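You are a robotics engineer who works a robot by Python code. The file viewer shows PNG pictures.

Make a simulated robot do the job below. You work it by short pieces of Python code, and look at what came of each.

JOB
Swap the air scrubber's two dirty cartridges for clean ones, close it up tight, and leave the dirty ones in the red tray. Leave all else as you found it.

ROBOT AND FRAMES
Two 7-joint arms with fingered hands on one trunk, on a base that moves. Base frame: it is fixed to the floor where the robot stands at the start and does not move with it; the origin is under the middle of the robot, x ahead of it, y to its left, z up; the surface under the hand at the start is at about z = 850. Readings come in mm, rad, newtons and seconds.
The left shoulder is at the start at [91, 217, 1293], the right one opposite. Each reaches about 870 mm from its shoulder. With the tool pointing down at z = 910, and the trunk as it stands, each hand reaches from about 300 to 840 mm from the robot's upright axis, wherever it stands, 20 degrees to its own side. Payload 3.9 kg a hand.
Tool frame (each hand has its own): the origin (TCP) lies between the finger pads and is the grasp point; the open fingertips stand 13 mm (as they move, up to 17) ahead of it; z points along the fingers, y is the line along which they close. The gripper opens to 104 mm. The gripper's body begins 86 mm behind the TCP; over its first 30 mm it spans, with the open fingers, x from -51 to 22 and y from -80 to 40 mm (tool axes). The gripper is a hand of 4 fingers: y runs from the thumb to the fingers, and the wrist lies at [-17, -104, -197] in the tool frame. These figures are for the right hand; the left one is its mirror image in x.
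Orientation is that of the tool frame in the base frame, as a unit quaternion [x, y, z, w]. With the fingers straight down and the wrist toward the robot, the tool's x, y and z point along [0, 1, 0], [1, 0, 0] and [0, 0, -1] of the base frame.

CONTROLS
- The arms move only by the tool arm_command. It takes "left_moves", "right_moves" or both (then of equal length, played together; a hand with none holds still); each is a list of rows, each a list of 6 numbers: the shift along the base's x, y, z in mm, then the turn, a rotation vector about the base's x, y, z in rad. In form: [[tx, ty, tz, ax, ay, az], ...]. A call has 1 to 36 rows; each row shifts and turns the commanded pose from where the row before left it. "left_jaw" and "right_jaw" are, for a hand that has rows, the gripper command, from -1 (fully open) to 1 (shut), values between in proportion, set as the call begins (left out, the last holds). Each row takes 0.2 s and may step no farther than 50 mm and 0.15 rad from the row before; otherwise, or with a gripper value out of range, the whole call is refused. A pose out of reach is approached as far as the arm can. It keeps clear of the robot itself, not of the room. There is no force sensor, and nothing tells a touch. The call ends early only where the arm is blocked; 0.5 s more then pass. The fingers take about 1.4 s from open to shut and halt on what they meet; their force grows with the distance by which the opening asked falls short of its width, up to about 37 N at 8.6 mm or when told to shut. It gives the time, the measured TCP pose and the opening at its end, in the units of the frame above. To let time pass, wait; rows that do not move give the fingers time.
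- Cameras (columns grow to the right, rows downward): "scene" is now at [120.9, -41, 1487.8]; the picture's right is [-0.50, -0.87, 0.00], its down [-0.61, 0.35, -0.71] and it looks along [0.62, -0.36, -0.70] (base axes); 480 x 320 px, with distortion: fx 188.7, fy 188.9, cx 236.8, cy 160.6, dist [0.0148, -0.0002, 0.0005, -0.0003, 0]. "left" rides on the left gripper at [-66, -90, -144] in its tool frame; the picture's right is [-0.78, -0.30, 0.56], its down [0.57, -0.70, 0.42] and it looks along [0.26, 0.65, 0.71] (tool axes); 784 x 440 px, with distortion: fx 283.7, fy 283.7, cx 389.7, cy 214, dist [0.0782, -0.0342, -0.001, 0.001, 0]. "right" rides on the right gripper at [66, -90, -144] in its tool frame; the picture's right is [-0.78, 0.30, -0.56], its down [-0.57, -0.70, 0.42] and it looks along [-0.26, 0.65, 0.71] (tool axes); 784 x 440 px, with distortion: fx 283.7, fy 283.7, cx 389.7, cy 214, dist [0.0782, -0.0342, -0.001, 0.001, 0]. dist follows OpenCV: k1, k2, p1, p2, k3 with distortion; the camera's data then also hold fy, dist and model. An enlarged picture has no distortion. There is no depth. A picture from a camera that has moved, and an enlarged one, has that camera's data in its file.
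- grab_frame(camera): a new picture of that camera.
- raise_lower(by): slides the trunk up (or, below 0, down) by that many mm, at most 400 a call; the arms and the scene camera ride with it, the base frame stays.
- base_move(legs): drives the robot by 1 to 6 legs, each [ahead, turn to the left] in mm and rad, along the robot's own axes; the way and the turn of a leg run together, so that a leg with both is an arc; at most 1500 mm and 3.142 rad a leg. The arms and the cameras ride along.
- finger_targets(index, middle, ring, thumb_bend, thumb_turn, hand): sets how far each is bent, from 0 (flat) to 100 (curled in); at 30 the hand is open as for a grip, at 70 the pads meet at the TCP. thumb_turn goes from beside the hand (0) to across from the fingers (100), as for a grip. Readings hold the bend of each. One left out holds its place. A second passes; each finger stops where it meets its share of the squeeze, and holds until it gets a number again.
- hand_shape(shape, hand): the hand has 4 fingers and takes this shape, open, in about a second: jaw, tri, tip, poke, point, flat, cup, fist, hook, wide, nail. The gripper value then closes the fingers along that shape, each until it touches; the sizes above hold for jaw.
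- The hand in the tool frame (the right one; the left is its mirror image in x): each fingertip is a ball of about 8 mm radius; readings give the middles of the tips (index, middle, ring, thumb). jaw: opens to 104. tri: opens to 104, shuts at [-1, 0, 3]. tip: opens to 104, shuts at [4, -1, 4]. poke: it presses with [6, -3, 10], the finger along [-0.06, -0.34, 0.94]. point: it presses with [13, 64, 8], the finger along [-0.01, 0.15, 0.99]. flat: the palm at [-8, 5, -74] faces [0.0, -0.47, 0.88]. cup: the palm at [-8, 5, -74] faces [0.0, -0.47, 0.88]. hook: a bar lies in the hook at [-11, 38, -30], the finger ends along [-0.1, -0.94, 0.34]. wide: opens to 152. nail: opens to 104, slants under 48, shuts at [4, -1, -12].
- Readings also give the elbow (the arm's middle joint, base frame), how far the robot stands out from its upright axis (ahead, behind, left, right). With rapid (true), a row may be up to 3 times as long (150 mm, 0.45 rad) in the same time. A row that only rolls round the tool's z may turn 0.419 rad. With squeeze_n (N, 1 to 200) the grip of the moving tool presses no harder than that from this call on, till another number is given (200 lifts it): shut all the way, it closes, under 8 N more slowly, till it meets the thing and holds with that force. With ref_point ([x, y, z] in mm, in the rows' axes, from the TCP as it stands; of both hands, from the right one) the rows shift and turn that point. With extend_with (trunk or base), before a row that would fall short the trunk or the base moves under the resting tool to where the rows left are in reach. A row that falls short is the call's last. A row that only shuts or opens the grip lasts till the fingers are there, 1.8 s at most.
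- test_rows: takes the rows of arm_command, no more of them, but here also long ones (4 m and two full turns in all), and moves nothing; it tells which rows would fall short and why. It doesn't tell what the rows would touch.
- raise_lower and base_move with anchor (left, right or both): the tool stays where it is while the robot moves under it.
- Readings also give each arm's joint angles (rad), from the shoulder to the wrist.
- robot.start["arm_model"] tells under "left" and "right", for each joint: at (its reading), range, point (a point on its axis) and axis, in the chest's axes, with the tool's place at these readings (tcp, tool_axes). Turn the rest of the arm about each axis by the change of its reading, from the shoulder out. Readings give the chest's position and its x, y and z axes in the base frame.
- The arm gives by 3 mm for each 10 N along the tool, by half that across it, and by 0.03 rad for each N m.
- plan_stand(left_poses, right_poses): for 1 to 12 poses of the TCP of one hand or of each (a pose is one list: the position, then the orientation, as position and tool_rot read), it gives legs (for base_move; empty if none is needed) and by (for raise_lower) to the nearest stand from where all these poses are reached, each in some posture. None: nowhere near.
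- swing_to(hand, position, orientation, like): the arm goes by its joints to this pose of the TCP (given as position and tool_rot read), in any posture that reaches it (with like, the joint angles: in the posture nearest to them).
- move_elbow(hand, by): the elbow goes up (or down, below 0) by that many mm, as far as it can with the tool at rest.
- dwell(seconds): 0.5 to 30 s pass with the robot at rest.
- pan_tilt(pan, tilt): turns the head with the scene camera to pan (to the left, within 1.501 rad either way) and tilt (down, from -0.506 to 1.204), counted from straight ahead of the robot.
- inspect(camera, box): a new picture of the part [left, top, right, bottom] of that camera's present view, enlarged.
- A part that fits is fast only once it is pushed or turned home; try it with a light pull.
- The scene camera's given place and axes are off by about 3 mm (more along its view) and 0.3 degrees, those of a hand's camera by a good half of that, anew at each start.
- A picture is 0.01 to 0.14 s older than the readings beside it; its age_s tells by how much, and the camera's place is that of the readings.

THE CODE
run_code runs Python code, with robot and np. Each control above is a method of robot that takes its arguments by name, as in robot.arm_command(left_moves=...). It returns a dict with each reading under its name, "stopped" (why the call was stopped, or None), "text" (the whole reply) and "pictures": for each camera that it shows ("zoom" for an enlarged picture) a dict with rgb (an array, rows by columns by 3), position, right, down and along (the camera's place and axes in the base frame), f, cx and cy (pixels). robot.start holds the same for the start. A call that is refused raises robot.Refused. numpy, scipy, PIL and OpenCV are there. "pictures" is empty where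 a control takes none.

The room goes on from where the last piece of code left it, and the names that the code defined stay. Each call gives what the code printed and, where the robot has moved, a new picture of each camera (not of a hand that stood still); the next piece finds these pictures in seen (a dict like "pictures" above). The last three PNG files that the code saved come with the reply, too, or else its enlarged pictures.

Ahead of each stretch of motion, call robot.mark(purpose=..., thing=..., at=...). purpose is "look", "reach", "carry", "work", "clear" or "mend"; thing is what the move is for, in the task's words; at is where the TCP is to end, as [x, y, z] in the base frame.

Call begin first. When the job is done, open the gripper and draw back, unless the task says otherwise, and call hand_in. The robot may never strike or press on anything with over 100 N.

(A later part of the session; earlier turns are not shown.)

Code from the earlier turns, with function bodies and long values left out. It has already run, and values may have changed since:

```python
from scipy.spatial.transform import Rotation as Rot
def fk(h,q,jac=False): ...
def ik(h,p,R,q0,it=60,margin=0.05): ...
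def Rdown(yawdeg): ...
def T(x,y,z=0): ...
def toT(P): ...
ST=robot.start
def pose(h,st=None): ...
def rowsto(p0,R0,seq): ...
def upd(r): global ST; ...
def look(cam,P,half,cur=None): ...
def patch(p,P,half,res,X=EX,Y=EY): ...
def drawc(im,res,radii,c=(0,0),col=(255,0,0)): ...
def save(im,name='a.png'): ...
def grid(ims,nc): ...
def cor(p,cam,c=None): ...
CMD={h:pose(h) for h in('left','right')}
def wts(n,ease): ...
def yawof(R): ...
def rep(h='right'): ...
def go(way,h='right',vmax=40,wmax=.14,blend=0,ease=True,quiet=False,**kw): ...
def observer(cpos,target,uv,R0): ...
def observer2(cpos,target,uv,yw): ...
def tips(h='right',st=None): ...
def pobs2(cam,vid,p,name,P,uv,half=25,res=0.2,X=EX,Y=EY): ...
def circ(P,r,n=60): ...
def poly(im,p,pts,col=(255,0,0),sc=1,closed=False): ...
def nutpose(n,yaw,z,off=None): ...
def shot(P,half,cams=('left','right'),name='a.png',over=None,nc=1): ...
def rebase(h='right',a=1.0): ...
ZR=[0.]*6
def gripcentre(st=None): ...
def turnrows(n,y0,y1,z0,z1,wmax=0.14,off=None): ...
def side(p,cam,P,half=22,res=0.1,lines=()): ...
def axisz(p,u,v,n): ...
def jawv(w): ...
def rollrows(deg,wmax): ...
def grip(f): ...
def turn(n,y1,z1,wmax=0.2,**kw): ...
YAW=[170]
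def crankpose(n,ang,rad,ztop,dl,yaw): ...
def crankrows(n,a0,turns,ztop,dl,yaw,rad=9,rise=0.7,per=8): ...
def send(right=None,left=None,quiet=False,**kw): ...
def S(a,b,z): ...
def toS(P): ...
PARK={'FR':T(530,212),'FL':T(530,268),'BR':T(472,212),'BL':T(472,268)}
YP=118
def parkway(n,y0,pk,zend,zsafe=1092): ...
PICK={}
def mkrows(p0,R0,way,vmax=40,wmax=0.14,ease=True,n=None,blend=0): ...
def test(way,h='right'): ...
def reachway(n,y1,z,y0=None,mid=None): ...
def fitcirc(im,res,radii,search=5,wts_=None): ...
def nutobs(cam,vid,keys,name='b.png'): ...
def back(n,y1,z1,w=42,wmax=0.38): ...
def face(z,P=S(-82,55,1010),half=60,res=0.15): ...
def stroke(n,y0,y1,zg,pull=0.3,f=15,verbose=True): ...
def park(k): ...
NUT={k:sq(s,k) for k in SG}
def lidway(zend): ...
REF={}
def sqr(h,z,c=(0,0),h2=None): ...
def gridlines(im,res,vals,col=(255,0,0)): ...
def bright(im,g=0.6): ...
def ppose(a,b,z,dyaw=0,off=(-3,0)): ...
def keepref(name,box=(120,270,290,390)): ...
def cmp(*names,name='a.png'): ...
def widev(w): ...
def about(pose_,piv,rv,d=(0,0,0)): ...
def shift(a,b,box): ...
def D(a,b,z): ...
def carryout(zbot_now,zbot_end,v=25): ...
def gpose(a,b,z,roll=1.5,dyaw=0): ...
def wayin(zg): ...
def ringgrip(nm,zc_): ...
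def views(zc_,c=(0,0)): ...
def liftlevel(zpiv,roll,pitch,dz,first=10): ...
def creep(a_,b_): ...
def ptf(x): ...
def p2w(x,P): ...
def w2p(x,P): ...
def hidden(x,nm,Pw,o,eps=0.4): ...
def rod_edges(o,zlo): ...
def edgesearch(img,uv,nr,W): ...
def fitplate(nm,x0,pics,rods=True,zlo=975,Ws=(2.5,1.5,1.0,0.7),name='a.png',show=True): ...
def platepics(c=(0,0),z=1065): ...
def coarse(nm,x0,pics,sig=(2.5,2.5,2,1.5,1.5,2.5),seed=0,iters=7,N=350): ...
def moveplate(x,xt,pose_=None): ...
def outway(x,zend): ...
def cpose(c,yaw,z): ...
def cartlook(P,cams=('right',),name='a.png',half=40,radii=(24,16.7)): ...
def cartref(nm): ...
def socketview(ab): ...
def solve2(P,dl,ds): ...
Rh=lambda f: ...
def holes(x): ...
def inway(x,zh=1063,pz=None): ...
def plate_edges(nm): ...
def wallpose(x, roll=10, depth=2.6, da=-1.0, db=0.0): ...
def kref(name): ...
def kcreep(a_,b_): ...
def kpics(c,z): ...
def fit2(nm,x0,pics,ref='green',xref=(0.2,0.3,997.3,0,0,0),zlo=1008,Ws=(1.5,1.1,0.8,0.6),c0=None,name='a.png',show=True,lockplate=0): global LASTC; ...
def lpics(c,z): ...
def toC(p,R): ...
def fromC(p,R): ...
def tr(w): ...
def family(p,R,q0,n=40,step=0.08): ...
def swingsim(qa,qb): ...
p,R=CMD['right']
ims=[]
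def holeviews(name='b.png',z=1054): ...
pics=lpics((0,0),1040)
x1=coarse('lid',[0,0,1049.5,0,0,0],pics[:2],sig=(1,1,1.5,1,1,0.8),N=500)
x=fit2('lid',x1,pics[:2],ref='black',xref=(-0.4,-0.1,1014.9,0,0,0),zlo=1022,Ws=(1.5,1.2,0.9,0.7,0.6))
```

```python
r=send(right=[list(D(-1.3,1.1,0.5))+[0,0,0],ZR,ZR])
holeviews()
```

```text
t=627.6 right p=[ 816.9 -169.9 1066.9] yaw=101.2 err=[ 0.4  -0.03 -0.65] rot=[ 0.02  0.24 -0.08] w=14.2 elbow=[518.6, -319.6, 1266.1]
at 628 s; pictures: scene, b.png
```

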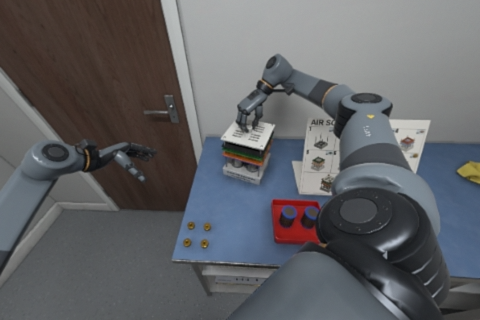

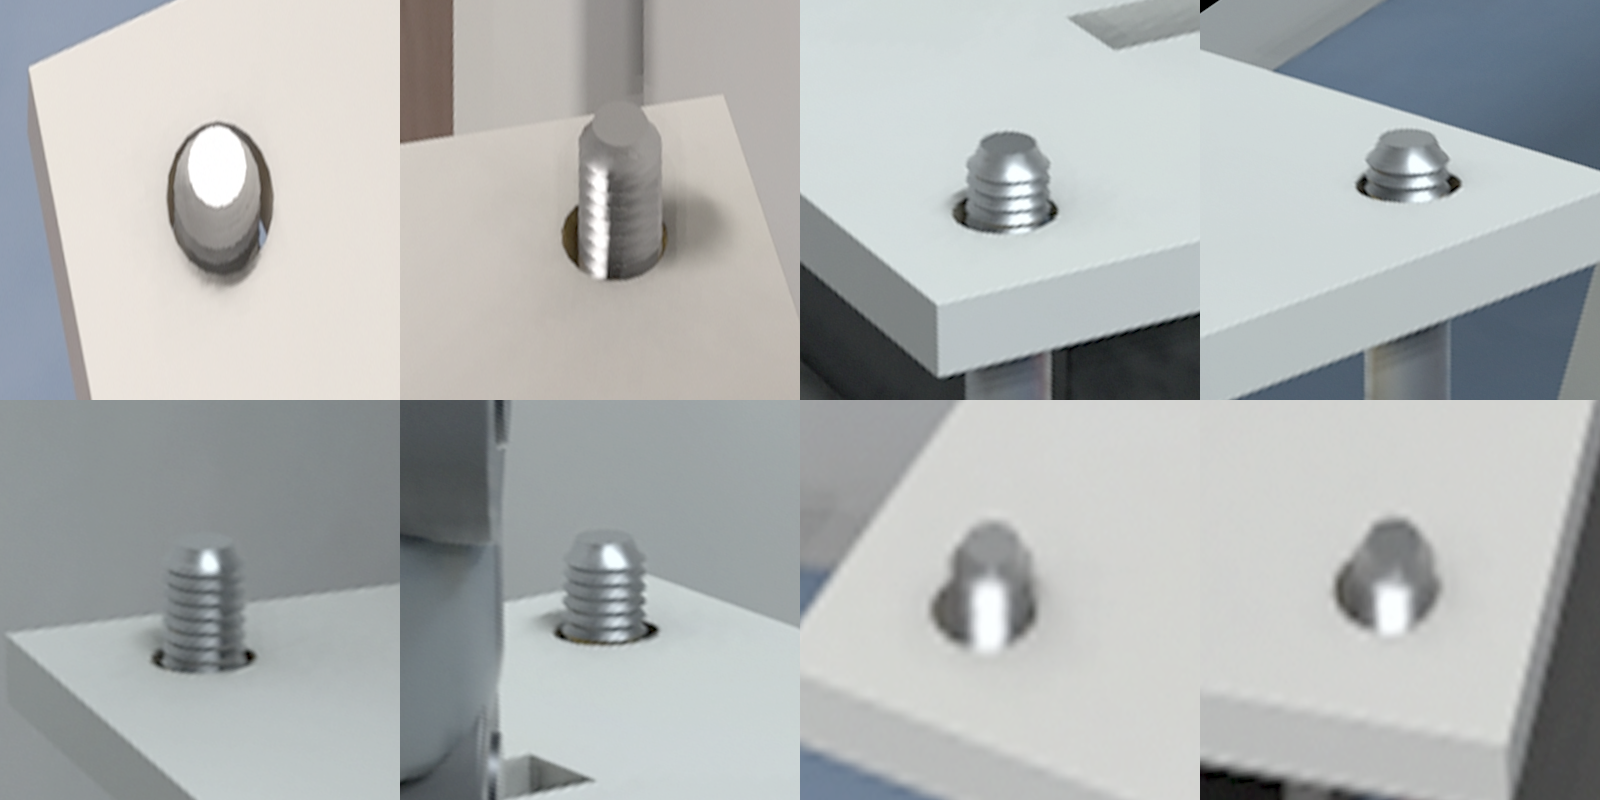

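```python
r=send(right=[list(D(0.15,-0.2,-1.5))+[0,0,0],[0,0,-1.7,0,0,0],[0,0,-1.7,0,0,0],[0,0,-1.5,0,0,0],ZR,ZR])
holeviews(z=1051)
pics=lpics((0,0),1036)
x1=coarse('lid',[0,0,1044.5,0,0,0],pics[:2],sig=(1,1,2,1.3,1.3,0.8),N=600);print(x1)
x=fit2('lid',x1,pics[:2],ref='black',xref=(-0.4,-0.1,1014.9,0,0,0),zlo=1022,Ws=(1.5,1.2,0.9,0.7,0.6));print(holes(x))
```

```text
t=628.9 right p=[ 815.4 -169.3 1061.2] yaw=101.2 err=[-1.1   0.82  0.05] rot=[-0.1   0.22 -0.08] w=14.3 elbow=[519.3, -318.4, 1262.2]
[  -1.72    1.05 1042.56   -0.27   -0.03   -0.13]
lid [  -0.93    0.86 1043.57   -0.15   -0.27    0.02] ref [  -0.84    0.07 1015.03   -0.04   -0.06   -0.  ] | cams [[0.6, -0.6, 0.5, -0.2, -0.0, -0.1], [0.1, -0.4, 1.0, -0.1, -0.0, 0.1], [0.0, 0.0, 0.0, 0.0, 0.0, 0.0]]
{'FL': [-0.95, 0.84, 1043.05], 'FR': [-0.91, 0.84, 1043.42], 'BL': [-0.96, 0.89, 1043.72], 'BR': [-0.91, 0.89, 1044.1]}
at 629 s; pictures: scene, right, b.png, a.png
```

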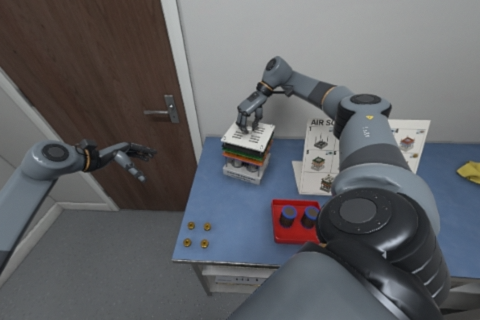

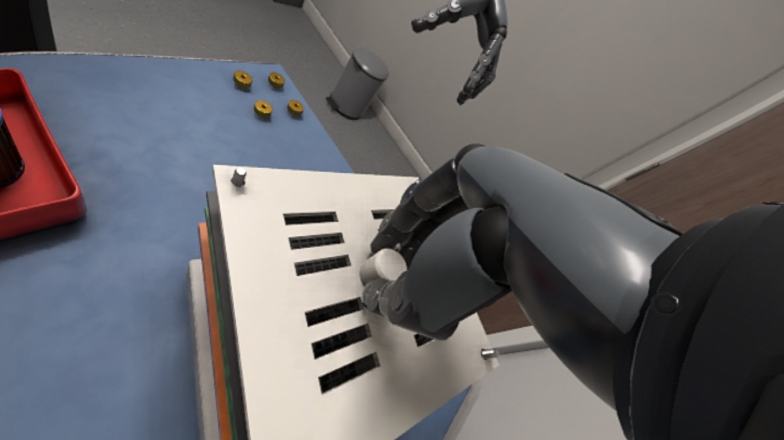

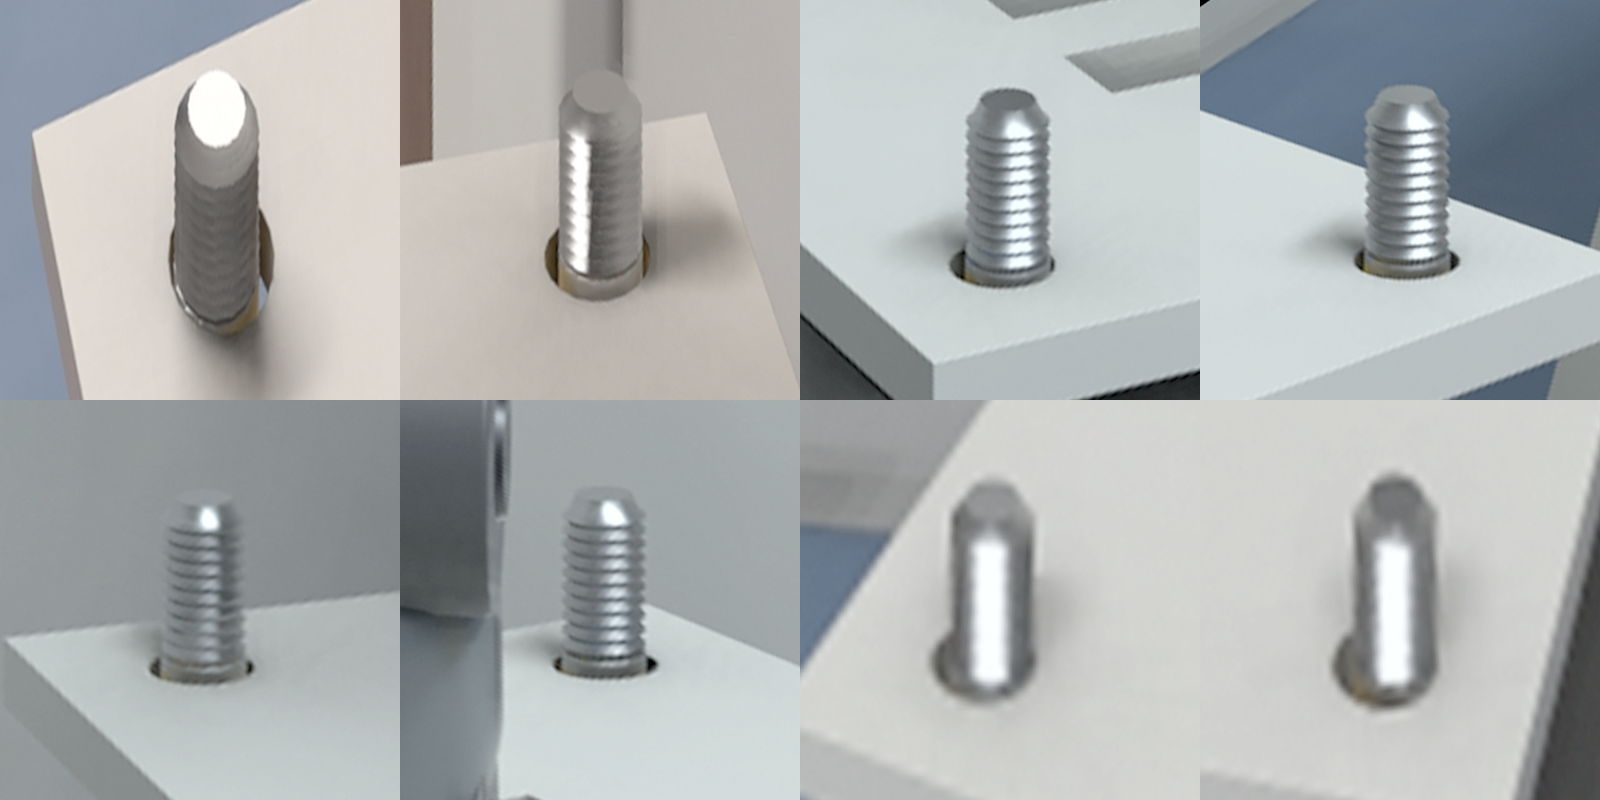

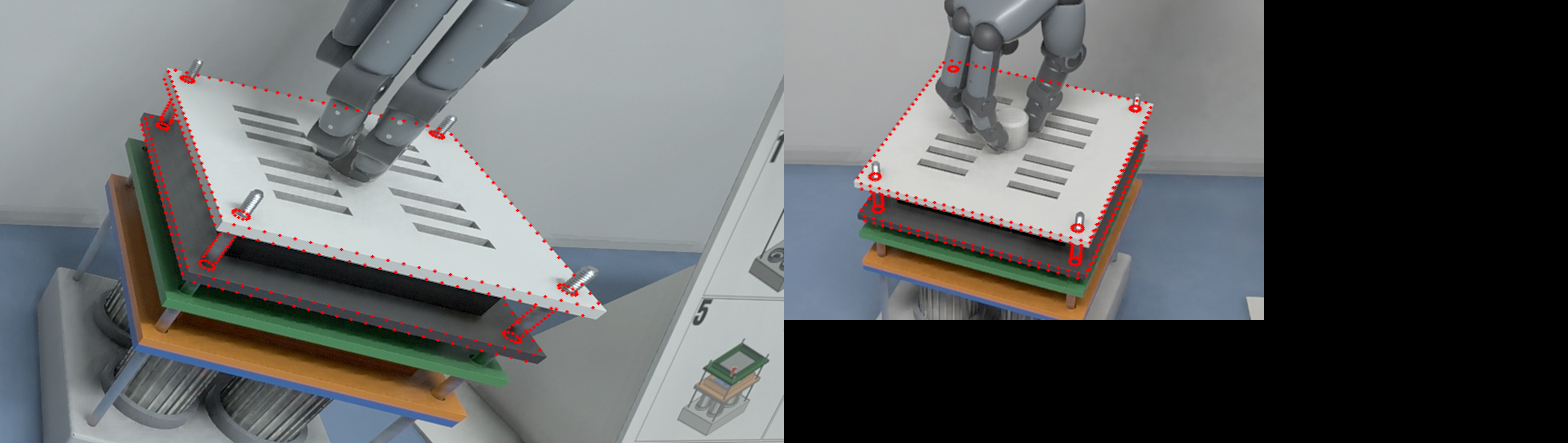

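```python
NP={'FR':PARK['FR']+[1.8,0.6,0],'FL':PARK['FL']+[4.3,1.0,0],'BR':PARK['BR']+[2.0,0.8,0],'BL':PARK['BL']+[3.6,1.5,0]}
YR={'FR':(195,-105),'FL':(215,-135),'BR':(118,-152),'BL':(80,-100)}
def tonut(k,y0,p0=None):
    p0=CMD['right'][0] if p0 is None else p0
    g=nutpose(NP[k],YP,865.5)
    return [(np.r_[p0[:2],1090],Rdown(y0),14),(T(680,150,1092),Rdown(y0+(YP-y0)*0.6)),(g[0]+[0,0,70],g[1]),(g[0]+[0,0,20],g[1],20)]
def torod(k,y1,zh=1077,p0=None):
    p0=CMD['right'][0] if p0 is None else p0
    n=NUT[k];pn=nutpose(n,y1,zh)[0];mid=T(670,150,1085);near=pn+0.15*(mid-pn);near[2]=1100
    return [(p0+[0,0,8],Rdown(YP),6),(p0+[0,0,30],Rdown(YP),18),(mid,Rdown(YP+(y1-YP)*0.4)),(near,Rdown(y1+(YP-y1)*0.15)),(np.r_[pn[:2],1088],Rdown(y1+(YP-y1)*0.03),15),(pn,Rdown(y1),8)]
w1=tonut('FR',101.2);g=nutpose(NP['FR'],YP,865.5)
w2=torod('FR',195,p0=g[0]);w3=[nutpose(NUT['FR'],y,1064) for y in(195,120,45,-30,-105)]
print(tr(w1+[g]+w2+w3))
```

```text
right hand would fall short: row 15, 16 (row 15: joint 2, 7 at its end (1 is at the shoulder); short by 2.0 mm and 0.663
at 629 s; pictures: scene
```

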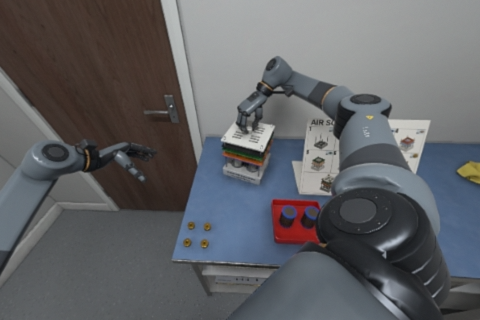

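```python
def trf(w): return robot.test_rows(right_moves=rowsto(*CMD['right'],[a[:2] for a in w]))
r=trf(w1+[g]+w2+w3);print(r['text'][:500]);print([k for k in r])
print(ST['right_joint angles'],ST['right_elbow'])
pn=nutpose(NUT['FR'],101,1090)
print('direct',tr([pn]+[nutpose(NUT['FR'],y,1064) for y in(150,195,120,45,-30,-105)]))
def pathtest(k,y0,y1,mid,mid2,YPk=118,lo=None):
    g=nutpose(NP[k],YPk,865.5);p0=CMD['right'][0];n=NUT[k];pn=nutpose(n,y1,1077)[0]
    w=[(np.r_[p0[:2],1090],Rdown(y0)),(mid,Rdown(y0+(YPk-y0)*0.6)),(g[0]+[0,0,70],g[1]),g,(g[0]+[0,0,30],g[1]),(mid2,Rdown(YPk+(y1-YPk)*0.4)),(pn+[0,0,15],Rdown(y1))]
    lo=YR[k][1] if lo is None else lo
    w+=[nutpose(n,y,1064) for y in np.linspace(y1,lo,5)]
    return tr(w)
for YPk in(118,90,60,140):
    for mid in(T(680,150,1092),T(700,200,1075),T(690,160,1000)):
        print(YPk,toT(mid),pathtest('FR',101,195,mid,T(670,150,1085),YPk))
```

```text
right hand would fall short: row 15, 16 (row 15: joint 2, 7 at its end (1 is at the shoulder); short by 2.0 mm and 0.663 rad; another posture of the arm reaches the last pose; with extend_with the robot looks for a place from which the rows are in reach)
right fingertips at the last pose, as now bent (base frame): [[721.0, -201.0, 1061.0], [704.0, -194.0, 1061.0], [690.0, -171.0, 1128.0], [722.0, -168.0, 1062.0]]
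['stopped', 'text', 'right hand would fall short', 'right fingertips at the last pose, as now bent (base frame)', 'pictures']
[0.935, 1.347, -1.052, 0.826, -0.796, 1.559, 1.4] [519.3, -318.4, 1262.2]
direct right hand would fall short: row 6, 7 (row 6: joint 2, 7 at its end (1 is at the shoulder); short by 2.0 mm and 0.663 ra
118 [ 680.  150. 1092.] right hand would fall short: row 11, 12 (row 11: joint 2, 7 at its end (1 is at the shoulder); short by 2.0 mm and 0.663
118 [ 700.  200. 1075.] right hand would fall short: row 11, 12 (row 11: joint 2, 7 at its end (1 is at the shoulder); short by 2.0 mm and 0.663
118 [ 690.  160. 1000.] right hand would fall short: row 11, 12 (row 11: joint 2, 7 at its end (1 is at the shoulder); short by 2.0 mm and 0.663
90 [ 680.  150. 1092.] right hand would fall short: row 11, 12 (row 11: joint 2, 7 at its end (1 is at the shoulder); short by 2.0 mm and 0.663
90 [ 700.  200. 1075.] right hand would fall short: row 11, 12 (row 11: joint 2, 7 at its end (1 is at the shoulder); short by 2.0 mm and 0.663
90 [ 690.  160. 1000.] right hand would fall short: row 11, 12 (row 11: joint 2, 7 at its end (1 is at the shoulder); short by 2.0 mm and 0.663
60 [ 680.  150. 1092.] right hand would fall short: row 11, 12 (row 11: joint 2, 7 at its end (1 is at the shoulder); short by 1.0 mm and 0.663
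60 [ 700.  200. 1075.] right hand would fall short: row 11, 12 (row 11: joint 2, 7 at its end (1 is at the shoulder); short by 1.0 mm and 0.663
60 [ 690.  160. 1000.] right hand would fall short: row 11, 12 (row 11: joint 2, 7 at its end (1 is at the shoulder); short by 2.0 mm and 0.663
140 [ 680.  150. 1092.] right hand would fall short: row 11, 12 (row 11: joint 2, 7 at its end (1 is at the shoulder); short by 2.0 mm and 0.663
140 [ 700.  200. 1075.] right hand would fall short: row 11, 12 (row 11: joint 2, 7 at its end (1 is at the shoulder); short by 2.0 mm and 0.663
140 [ 690.  160. 1000.] right hand would fall short: row 11, 12 (row 11: joint 2, 7 at its end (1 is at the shoulder); short by 2.0 mm and 0.663
at 629 s; pictures: scene
```

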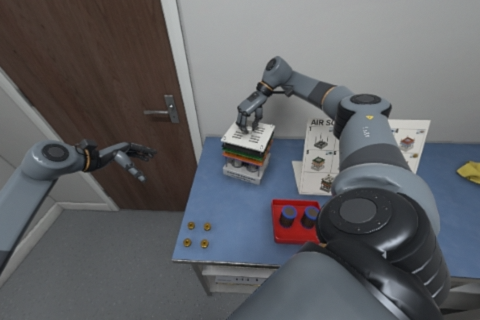

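```python
print(ST["right joints allow a turn about the tool's z of"])
qn=np.array(ST['right_joint angles'],float)
def elb(q): return fromC(fk('right',q,True)[3][3],np.eye(3))[0]
def follow(q,way,n=12):
    p0,R0=fromC(*fk('right',q))
    for p1,R1 in [w[:2] for w in way]:
        rv=Rot.from_matrix(R1@R0.T).as_rotvec()
        for u in np.linspace(0,1,n+1)[1:]:
            q,ok=ik('right',*toC(p0+(p1-p0)*u,Rot.from_rotvec(rv*u).as_matrix()@R0),q)
        p0,R0=p1,R1
    return q
HP=np.array([[x_,y_,z_] for x_,y_,z_ in[(0,0,12),(10,35,5),(0,-35,5),(-50,45,-50),(25,45,-50),(66,-90,-144),(-17,-104,-197),(0,-69,-60)]],float)
def swing2(qa,qb):
    d,tl,path=swingsim(qa,qb);dl=1e9;ds=1e9;zmin=1e9
    LT=np.vstack([tips('left'),pose('left')[0]+np.array([[-66,-90,-144],[0,0,-80],[17,-104,-197]])@pose('left')[1].T])
    for u in np.linspace(0,1,31):
        p,R=fromC(*fk('right',qa+(qb-qa)*u));P=p+HP@R.T
        dl=min(dl,np.linalg.norm(P[:,None]-LT[None],axis=-1).min());Q=np.array([toS(a) for a in P])
        ds=min(ds,np.linalg.norm(np.maximum(np.c_[np.abs(Q[:,:2])-85,Q[:,2]-1070],0),axis=1).min());zmin=min(zmin,P[:,2].min())
    return round(d),round(tl),'left',round(dl),'stack',round(ds),'zmin',round(zmin)
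g=nutpose(NP['FR'],YP,865.5)
starts={'above':[(CMD['right'][0]+[0,0,50],CMD['right'][1])],'mid':[(CMD['right'][0]+[0,0,35],CMD['right'][1]),(T(680,150,1092),Rdown(101))],'mid80':[(CMD['right'][0]+[0,0,35],CMD['right'][1]),(T(680,150,1092),Rdown(85)),(T(620,180,1020),Rdown(80))]}
for nm,w in starts.items():
    qa=follow(qn,w);print(nm,qa.round(2),elb(qa).round(0))
    for yy in (118,100,85):
        e=(g[0]+[0,0,60],Rdown(yy));F=family(*e,[1.3,1.5,-1.3,1.9,2.2,-0.7,-1.6],n=30)
        F=[q for q in F if q[5]<0 and q[1]<1.85]
        res=sorted([(swing2(qa,q),q.round(2).tolist(),elb(q).round(0).tolist()) for q in F[::3]])
        print('  ',yy,res[:1])
```

```text
[1.222, -0.524]
above [ 1.05  1.4  -1.14  0.84 -0.75  1.6   1.44] [ 519. -321. 1289.]
code156:18: RuntimeWarning: invalid value encountered in arccos
  dev=max(dev,np.linalg.norm(p-pa-t*d));tl=max(tl,np.degrees(np.arccos(-R[2,2])));path.append(toS(p))
   118 [((236, 60, 'left', 89, 'stack', 24, 'zmin', 913), [0.38, 1.17, -0.65, 2.17, 1.6, -1.11, -0.86], [469.0, -343.0, 1163.0])]
   100 [((220, 56, 'left', 82, 'stack', 29, 'zmin', 913), [0.35, 1.3, -0.73, 2.29, 1.41, -0.86, -0.47], [460.0, -364.0, 1191.0])]
   85 [((102, 8, 'left', 85, 'stack', 0, 'zmin', 913), [1.7, 1.4, -2.46, 2.18, -0.18, -0.0, 1.48], [522.0, -299.0, 1362.0])]
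mid [ 0.93  1.67 -1.1   1.67 -0.77  1.13  1.8 ] [ 467. -369. 1322.]
   118 [((192, 48, 'left', 66, 'stack', 60, 'zmin', 913), [0.77, 1.37, -1.1, 2.19, 1.8, -0.84, -0.89], [503.0, -338.0, 1244.0])]
   100 [((171, 43, 'left', 64, 'stack', 60, 'zmin', 913), [0.93, 1.48, -1.38, 2.31, 1.54, -0.55, -0.43], [498.0, -346.0, 1280.0])]
   85 [((64, 11, 'left', 83, 'stack', 60, 'zmin', 913), [1.7, 1.4, -2.46, 2.18, -0.18, -0.0, 1.48], [522.0, -299.0, 1362.0])]
mid80 [ 0.86  1.71 -1.2   1.97 -1.01  0.65  2.3 ] [ 456. -378. 1322.]
   118 [((163, 33, 'left', 56, 'stack', 105, 'zmin', 913), [1.37, 1.4, -1.75, 2.17, 2.06, -0.6, -1.03], [528.0, -304.0, 1322.0])]
   100 [((138, 30, 'left', 67, 'stack', 120, 'zmin', 913), [1.24, 1.49, -1.72, 2.31, 1.59, -0.43, -0.43], [510.0, -330.0, 1313.0])]
   85 [((57, 11, 'left', 94, 'stack', 120, 'zmin', 913), [1.7, 1.4, -2.46, 2.18, -0.18, -0.0, 1.48], [522.0, -299.0, 1362.0])]
at 629 s; pictures: none, as the robot has not moved
```

```python
def pathtest2(k,YPk,ymid,mid,ymid2,mid2,y1,zup=70,tilt=None):
    g=nutpose(NP[k],YPk,865.5);p0=CMD['right'][0];n=NUT[k];pn=nutpose(n,y1,1077)[0]
    w=[(np.r_[p0[:2],1090],Rdown(101)),(mid,Rdown(ymid) if tilt is None else Rot.from_rotvec(tilt).as_matrix()@Rdown(ymid)),(g[0]+[0,0,zup],g[1]),g,(g[0]+[0,0,30],g[1]),(mid2,Rdown(ymid2)),(pn+[0,0,15],Rdown(y1))]
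    w+=[nutpose(n,y,1064) for y in np.linspace(y1,YR[k][1],4)]
    return tr(w)[29:110] or 'OK'
for YPk in(70,55,40,20):
    for ymid,mid in((101,T(680,150,1092)),(120,T(620,190,1000)),(70,T(680,150,1092))):
        print(YPk,ymid,pathtest2('FR',YPk,ymid,mid,YPk-5,T(690,150,1085),YPk))
```

```text
70 101 row 10, 11 (row 10: joint 5, 7 at its end (1 is at the shoulder); short by 1.0 mm
70 120 row 10, 11 (row 10: joint 5, 7 at its end (1 is at the shoulder); short by 2.0 mm
70 70 row 10, 11 (row 10: joint 5, 7 at its end (1 is at the shoulder); short by 1.0 mm
55 101 row 10, 11 (row 10: joint 5, 7 at its end (1 is at the shoulder); short by 1.0 mm
55 120 row 10, 11 (row 10: joint 5, 7 at its end (1 is at the shoulder); short by 1.0 mm
55 70 row 10, 11 (row 10: joint 5, 7 at its end (1 is at the shoulder); short by 1.0 mm
40 101 row 9, 10, 11 (row 9: joint 5, 7 at its end (1 is at the shoulder); short by 1.0 
40 120 row 9, 10, 11 (row 9: joint 5, 7 at its end (1 is at the shoulder); short by 1.0 
40 70 row 9, 10, 11 (row 9: joint 5, 7 at its end (1 is at the shoulder); short by 1.0 
20 101 row 3, 4, 5, 6, 9, 10, 11 (row 3: joint 5, 7 at its end (1 is at the shoulder); s
20 120 row 3, 4, 5, 6, 9, 10, 11 (row 3: joint 5, 7 at its end (1 is at the shoulder); s
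20 70 row 3, 4, 5, 6, 9, 10, 11 (row 3: joint 5, 7 at its end (1 is at the shoulder); s
at 629 s; pictures: scene
```

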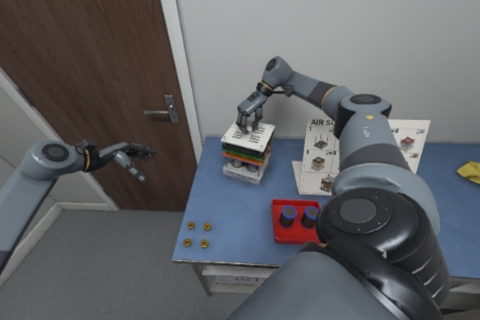

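```python
for nm,w in (('mid',[(CMD['right'][0]+[0,0,35],CMD['right'][1]),(T(670,150,1085),Rdown(105))]),('mid2',[(CMD['right'][0]+[0,0,35],CMD['right'][1]),(T(680,150,1092),Rdown(105)),(T(620,175,1030),Rdown(105))])):
    qa=follow(qn,w);print(nm,qa.round(2),elb(qa).round(0))
    for yy in (75,65,55,45):
        e=(nutpose(NP['FR'],yy,865.5)[0]+[0,0,65],Rdown(yy));F=family(*e,[1.7,1.4,-2.46,2.18,0,-0.2,1.7],n=30,step=0.06)
        F=[q for q in F if q[5]<-0.08 and q[1]<1.85 and q[2]>-2.45]
        res=sorted([(swing2(qa,q),q.round(2).tolist(),elb(q).round(0).tolist()) for q in F[::2]])
        print('  ',yy,res[:1])
```

```text
mid [ 0.92  1.66 -1.1   1.68 -0.77  1.15  1.75] [ 469. -368. 1319.]
   75 [((80, 14, 'left', 77, 'stack', 67, 'zmin', 918), [1.68, 1.44, -2.44, 2.28, -0.01, -0.19, 1.41], [516.0, -310.0, 1359.0])]
   65 [((82, 14, 'left', 78, 'stack', 67, 'zmin', 918), [1.67, 1.44, -2.44, 2.32, -0.07, -0.34, 1.61], [516.0, -309.0, 1358.0])]
   55 [((92, 16, 'left', 77, 'stack', 67, 'zmin', 918), [1.63, 1.43, -2.4, 2.37, -0.04, -0.51, 1.71], [518.0, -309.0, 1352.0])]
   45 [((104, 17, 'left', 69, 'stack', 67, 'zmin', 918), [1.67, 1.38, -2.45, 2.4, -0.03, -0.67, 1.89], [527.0, -295.0, 1356.0])]
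mid2 [ 0.88  1.61 -1.16  1.82 -0.85  0.96  1.82] [ 475. -366. 1305.]
   75 [((75, 14, 'left', 75, 'stack', 97, 'zmin', 918), [1.68, 1.44, -2.44, 2.28, -0.01, -0.19, 1.41], [516.0, -310.0, 1359.0])]
   65 [((77, 14, 'left', 74, 'stack', 97, 'zmin', 918), [1.67, 1.44, -2.44, 2.32, -0.07, -0.34, 1.61], [516.0, -309.0, 1358.0])]
   55 [((87, 15, 'left', 70, 'stack', 97, 'zmin', 918), [1.63, 1.43, -2.4, 2.37, -0.04, -0.51, 1.71], [518.0, -309.0, 1352.0])]
   45 [((100, 17, 'left', 62, 'stack', 97, 'zmin', 918), [1.67, 1.38, -2.45, 2.4, -0.03, -0.67, 1.89], [527.0, -295.0, 1356.0])]
at 629 s; pictures: none, as the robot has not moved
```

```python
robot.mark(purpose='clear',thing='lid',at=[815.4,-169.3,1095])
send(right=[[0,0,0.5,0,0,0],[0,0,1,0,0,0],[0,0,4,0,0,0]],right_jaw=jawv(42),quiet=True)
p0,R0=CMD['right']
way=[(np.r_[p0[:2],1094],R0,16),(T(665,150,1085),Rdown(100))]
print(tr(way))
e=nutpose(NP['FR'],65,865.5)
robot.mark(purpose='reach',thing='front right nut',at=[float(v) for v in e[0]])
go(way,blend=0.6);print(ST['right_joint angles'])
qa=np.array(ST['right_joint angles']);like=[1.67,1.44,-2.44,2.32,-0.07,-0.34,1.61]
print(swing2(qa,np.array(like)))
assert swing2(qa,np.array(like))[3]>65
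pe=e[0]+[0,0,65]
r=upd(robot.swing_to(hand='right',position=[float(v) for v in pe],orientation=[float(v) for v in Rot.from_matrix(e[1]).as_quat()],like=like))
CMD['right']=(pe.copy(),e[1].copy());rep();print(r['right_joint angles'],r["right joints allow a turn about the tool's z of"]);YAW[0]=65
for y1 in(65,195):
    w=[e,(e[0]+[0,0,30],e[1]),(T(680,150,1085),Rdown(65+(y1-65)*0.3)),nutpose(NUT['FR'],y1,1090)]+[nutpose(NUT['FR'],y,1064) for y in(130,195,120,45,-30,-105)]
    print(y1,tr(w))
```

```text
OK
t=633.7 right p=[ 681.   -47.  1085.6] yaw=100.3 err=[0.94 0.42 0.6 ] rot=[-0.01  0.11  0.33] w=42.1 elbow=[461.7, -374.5, 1312.7]
[0.785, 1.674, -0.942, 1.717, -0.805, 1.115, 1.845]
(87, 16, 'left', 75, 'stack', 71, 'zmin', 920)
t=636.5 right p=[569.5  51.5 931.2] yaw=65.0 err=[0.06 0.48 0.7 ] rot=[-0.02 -0.11  0.04] w=42.1 elbow=[512.1, -311.7, 1355.8]
Traceback (most recent call last):
  File "code172", line 15, in <module>
    CMD['right']=(pe.copy(),e[1].copy());rep();print(r['right_joint angles'],r["right joints allow a turn about the tool's z of"]);YAW[0]=65
                                                                             ~^^^^^^^^^^^^^^^^^^^^^^^^^^^^^^^^^^^^^^^^^^^^^^^^^^^
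KeyError: "right joints allow a turn about the tool's z of"
at 636 s; pictures: scene, right
```

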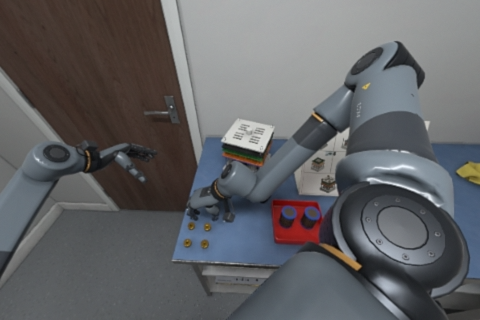

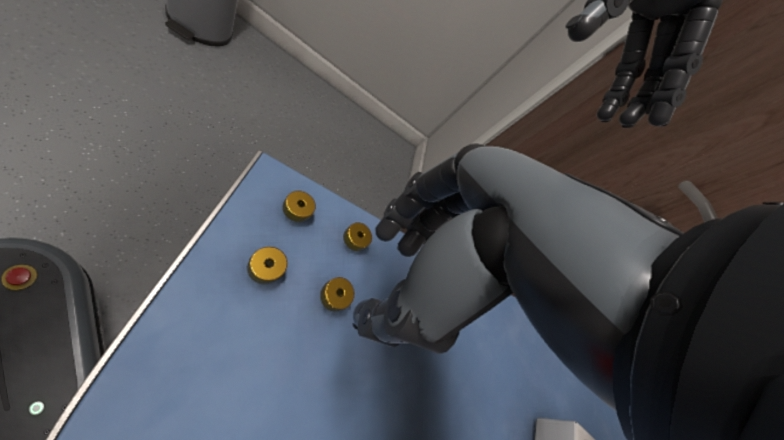

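```python
YAW[0]=65;print(ST['right_joint angles'])
for y1 in(65,195):
    w=[e,(e[0]+[0,0,30],e[1]),(T(680,150,1085),Rdown(65+(y1-65)*0.3)),nutpose(NUT['FR'],y1,1090)]+[nutpose(NUT['FR'],y,1064) for y in(130,195,120,45,-30,-105)]
    print(y1,tr(w))
ims=[];cur=robot.grab_frame(camera='right')['pictures']['right'];NR={}
for k in PARK:
    P=NP[k]+[0,0,865.5];z=look('right',P,22,cur)
    im=patch(cor(z,'right'),P,20,0.16);uv=fitcirc(im,0.16,[3.4,12.1],search=5);d=-(np.array(uv)[::-1]-124.5)*0.16
    ims.append(drawc(bright(im),0.16,[3.4,12.1],c=d));print(k,d);NR[k]=NP[k]+[d[0],d[1],0]
save(grid(ims,4))
```

```text
[1.637, 1.452, -2.412, 2.327, -0.045, -0.347, 1.56]
65 OK
195 OK
FR [-0.32  0.96]
FL [-0.24  0.68]
BR [0.08 0.8 ]
BL [-0.04  0.56]
at 636 s; pictures: scene, a.png
```

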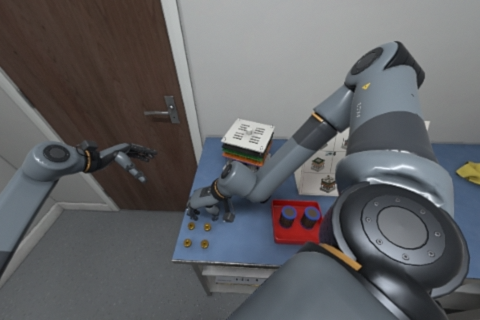

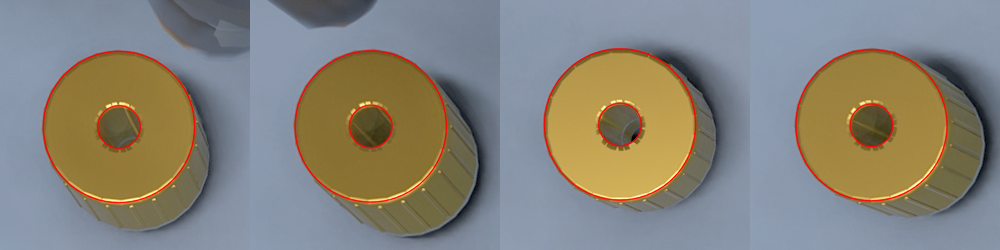

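```python
def picknut(k,yaw,zg=866.0,f=15):
    g=nutpose(NR[k],yaw,zg);rebase(a=0.4)
    p,R=CMD['right'];way=[(g[0]+[0,0,16],g[1],18),(g[0],g[1],6)] if p[2]>zg+30 else [(g[0],g[1],7)]
    send(right=mkrows(p,R,way,20,0.1,True),right_jaw=jawv(38))
    r=grip(f);rep();print(r['right_fingertips'],gripcentre())
picknut('FR',65)
def nutinhand(name='a.png',ztool=0.5):
    # nut top face seen by the hand camera, in the tool frame
    p,R=pose('right');P=p+R@np.array([0,0,ztool]);z=look('right',P,20)
    im=patch(cor(z,'right'),P,20,0.1,X=R[:,1],Y=-R[:,0]*np.sign(np.cross(R[:,1],-R[:,0])[2]))
    save(grid([bright(z['rgb']),bright(im)],2),name);return z,im
z,im=nutinhand()
```

```text
t=638.4 right p=[569.6  51.4 866.2] yaw=65.0 err=[ 0.48 -0.58  0.2 ] rot=[-0.02 -0.11  0.04] w=35.8 elbow=[525.9, -306.5, 1294.0]
t=640.1 right p=[568.5  51.8 865.9] yaw=65.0 err=[-0.62 -0.18 -0.1 ] rot=[-0.02 -0.11  0.04] w=14.8 elbow=[525.9, -306.5, 1294.0]
[[7.7, 16.5, 4.0], [-11.7, 14.9, 3.7], [-30.8, -6.6, -60.7], [-0.5, -18.0, 2.3]] (array([-0.73,  0.28]), np.float64(18.28014142368486), array([4. , 3.7, 2.3]))
at 640 s; pictures: scene, right, a.png
```

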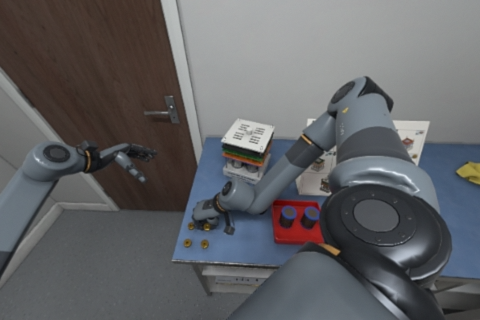

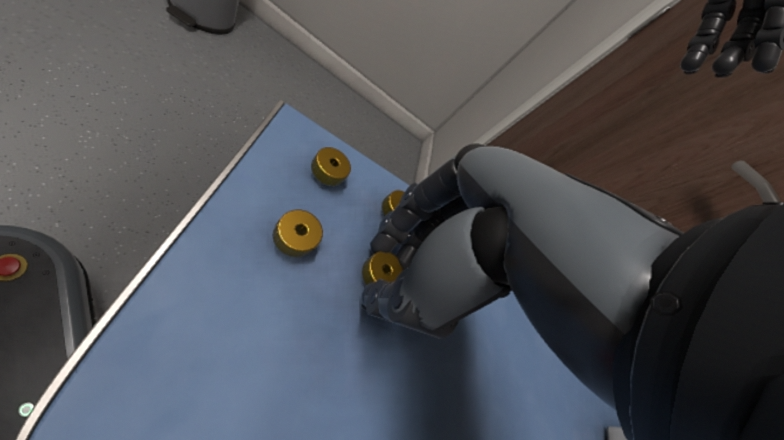

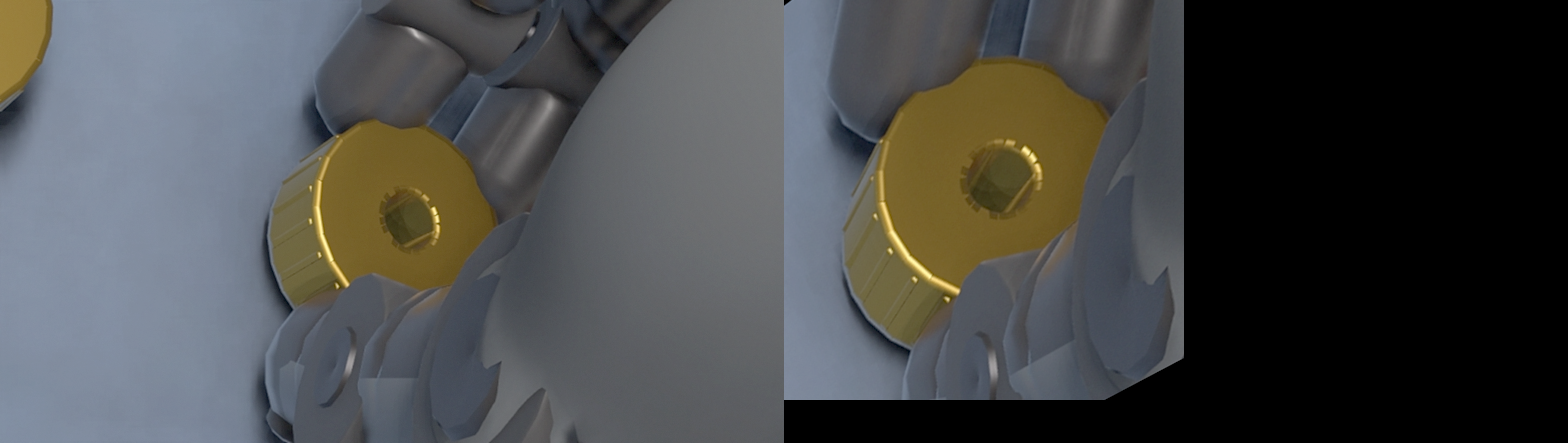

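```python
def torod(k,y0,y1,zh=1077):
    p0=CMD['right'][0];n=NUT[k];pn=nutpose(n,y1,zh)[0];mid=T(675,150,1085);near=pn+0.15*(mid-pn);near[2]=1102
    return [(p0+[0,0,8],Rdown(y0),6),(p0+[0,0,30],Rdown(y0),18),(mid,Rdown(y0+(y1-y0)*0.35)),(near,Rdown(y1+(y0-y1)*0.15)),(np.r_[pn[:2],1090],Rdown(y1+(y0-y1)*0.03),15),(pn,Rdown(y1),8)]
NAME={'FL':'front left nut','FR':'front right nut','BL':'back left nut','BR':'back right nut'}
def rodviews(k,z=1062,name='a.png',half=22,lines=()):
    P=np.r_[NUT[k][:2],z];ims=[]
    for cm in('left','scene','right'):
        zz=look(cm,P,half);im=bright(side(zz,cm,P,half=half,res=half/250.,lines=lines)).copy();ims.append(im)
    save(grid(ims,3),name)
k='FR';way=torod(k,65,195);t=tr(way+[nutpose(NUT[k],y,1064) for y in(195,120,45,-30,-105)]);print(t);assert t=='OK'
robot.mark(purpose='carry',thing=NAME[k],at=[float(v) for v in nutpose(NUT[k],195,1065)[0]])
r=send(right=mkrows(*CMD['right'],way,40,0.149,True,blend=0.6)+[ZR]);YAW[0]=195;print(gripcentre(),r['right_joint angles'])
rodviews(k)
```

```text
OK
t=645.8 right p=[ 717.  -185.3 1075.3] yaw=-165.2 err=[-0.33  0.01 -1.7 ] rot=[ 0.14  0.18 -0.21] w=14.2 elbow=[518.6, -296.0, 1380.6]
(array([-0.8 ,  1.09]), np.float64(17.594624798772813), array([4. , 3.7, 2.8])) [1.751, 1.435, -1.934, 1.555, 2.234, -1.845, -2.669]
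at 646 s; pictures: scene, right, a.png
```

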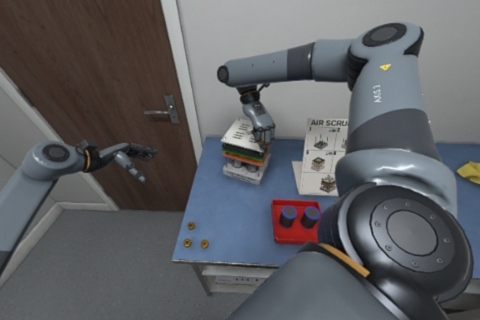

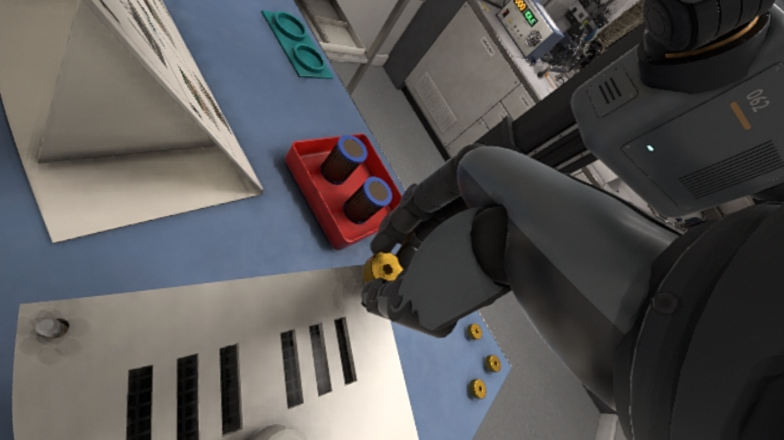

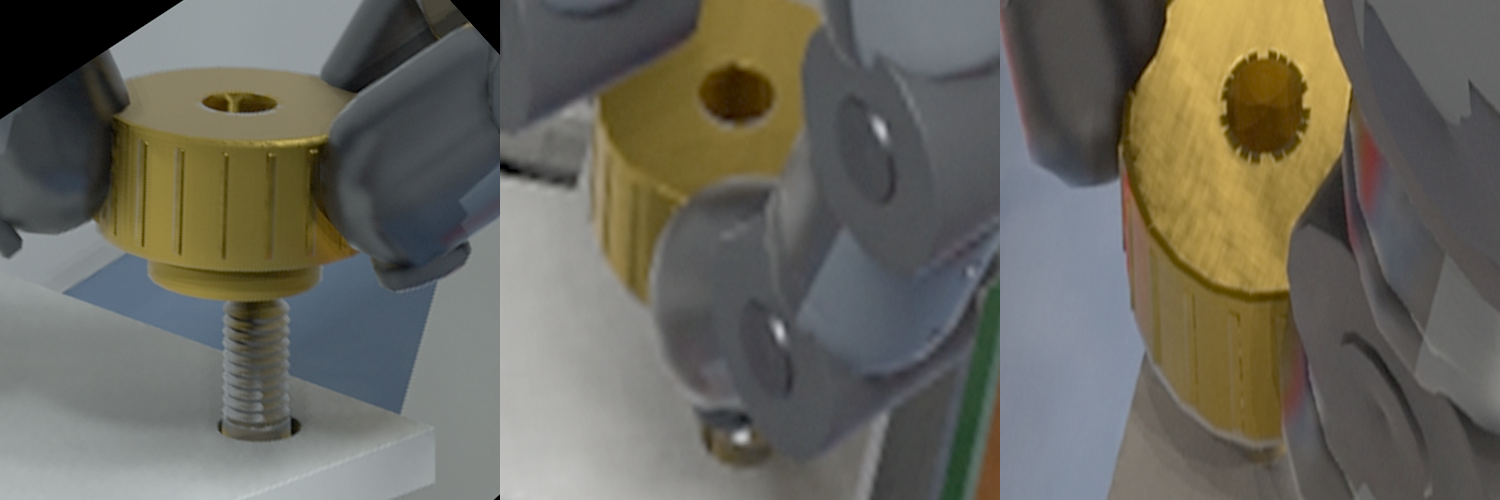

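```python
d=solve2(NUT[k],-1.75,-0.5);print(d)
r=send(right=[list(-d+[0,0,-0.8])+[0,0,0],ZR])
rodviews(k)
```

```text
[ 1.81 -0.26  0.  ]
t=646.4 right p=[ 716.6 -184.8 1074.2] yaw=-165.2 err=[ 1.09  0.26 -2.  ] rot=[ 0.14  0.18 -0.21] w=14.2 elbow=[516.1, -295.5, 1380.1]
at 646 s; pictures: scene, a.png
```

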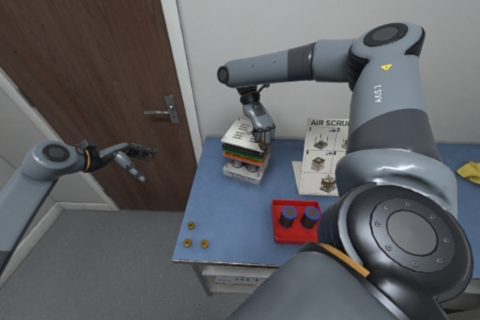

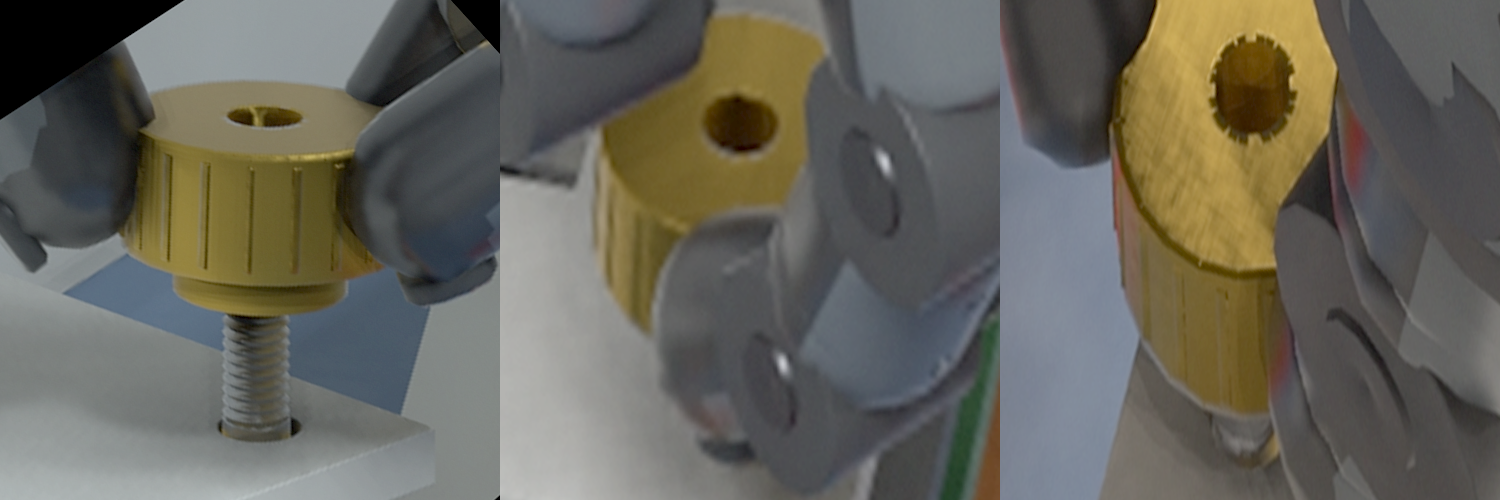

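```python
r=send(right=[[0.2,0,-2,0,0,0],[0,0,-2.5,0,0,0],[0,0,-2.5,0,0,0],[0,0,-2.2,0,0,0],ZR,ZR]);print(gripcentre())
rodviews(k,z=1060)
```

```text
t=647.6 right p=[ 716.4 -184.2 1066.8] yaw=-164.7 err=[ 0.69  0.86 -0.2 ] rot=[0.14 0.18 0.27] w=14.1 elbow=[516.0, -293.0, 1374.3]
(array([-0.8 ,  1.09]), np.float64(17.594624798772813), array([4. , 3.7, 2.8]))
at 648 s; pictures: scene, right, a.png
```

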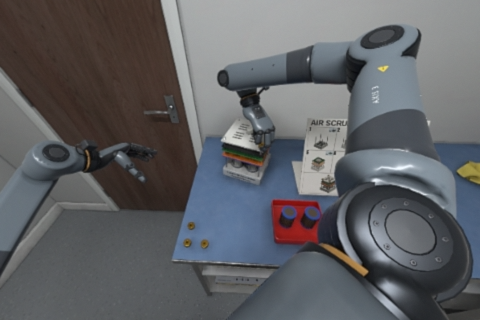

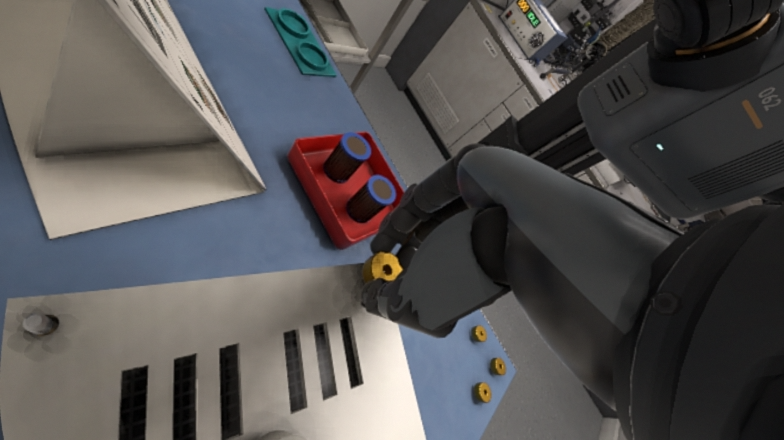

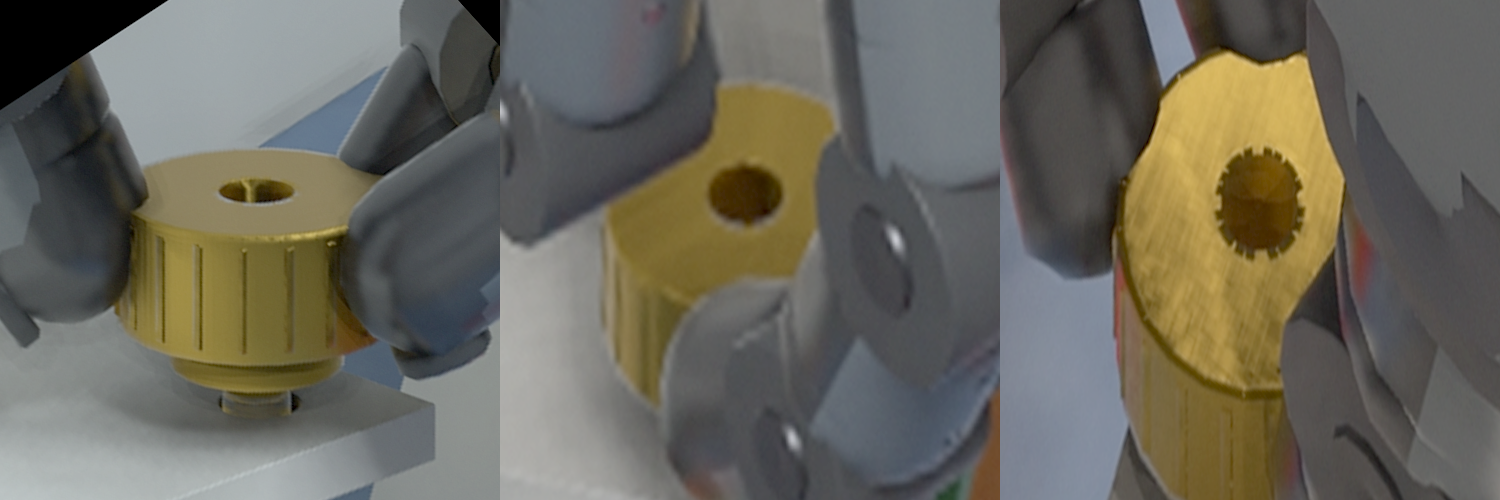

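```python
def screw(k,y1,dz,wmax=0.22,blend=True):
    n=NUT[k];y0=YAW[0];p0,R0=CMD['right'];z0=p0[2];o=p0-nutpose(n,y0,z0)[0]
    tot=abs(np.radians(y1-y0));m=1
    while wts(m,True).max()*tot>wmax:m+=1
    seq=[]
    for u in np.cumsum(wts(m,True)):
        p,R=nutpose(n,y0+(y1-y0)*u,z0+dz*u);seq.append((p+o*(max(0,1-u*abs(y1-y0)/150) if blend else 1),R))
    r=send(right=rowsto(p0,R0,seq));YAW[0]=y1;return r
robot.mark(purpose='work',thing=NAME[k],at=[float(v) for v in nutpose(NUT[k],-105,1065)[0]])
r=screw(k,-105,-0.85-0.7);print(gripcentre())
rodviews(k,z=1060)
```

```text
t=653.2 right p=[ 717.8 -184.3 1065.2] yaw=-105.2 err=[ 0.47  0.02 -0.25] rot=[-0.29 -0.42 -0.17] w=14.0 elbow=[500.8, -323.1, 1373.5]
(array([-1.31,  0.42]), np.float64(17.823112270194407), array([4. , 3.7, 3.6]))
at 653 s; pictures: scene, right, a.png
```

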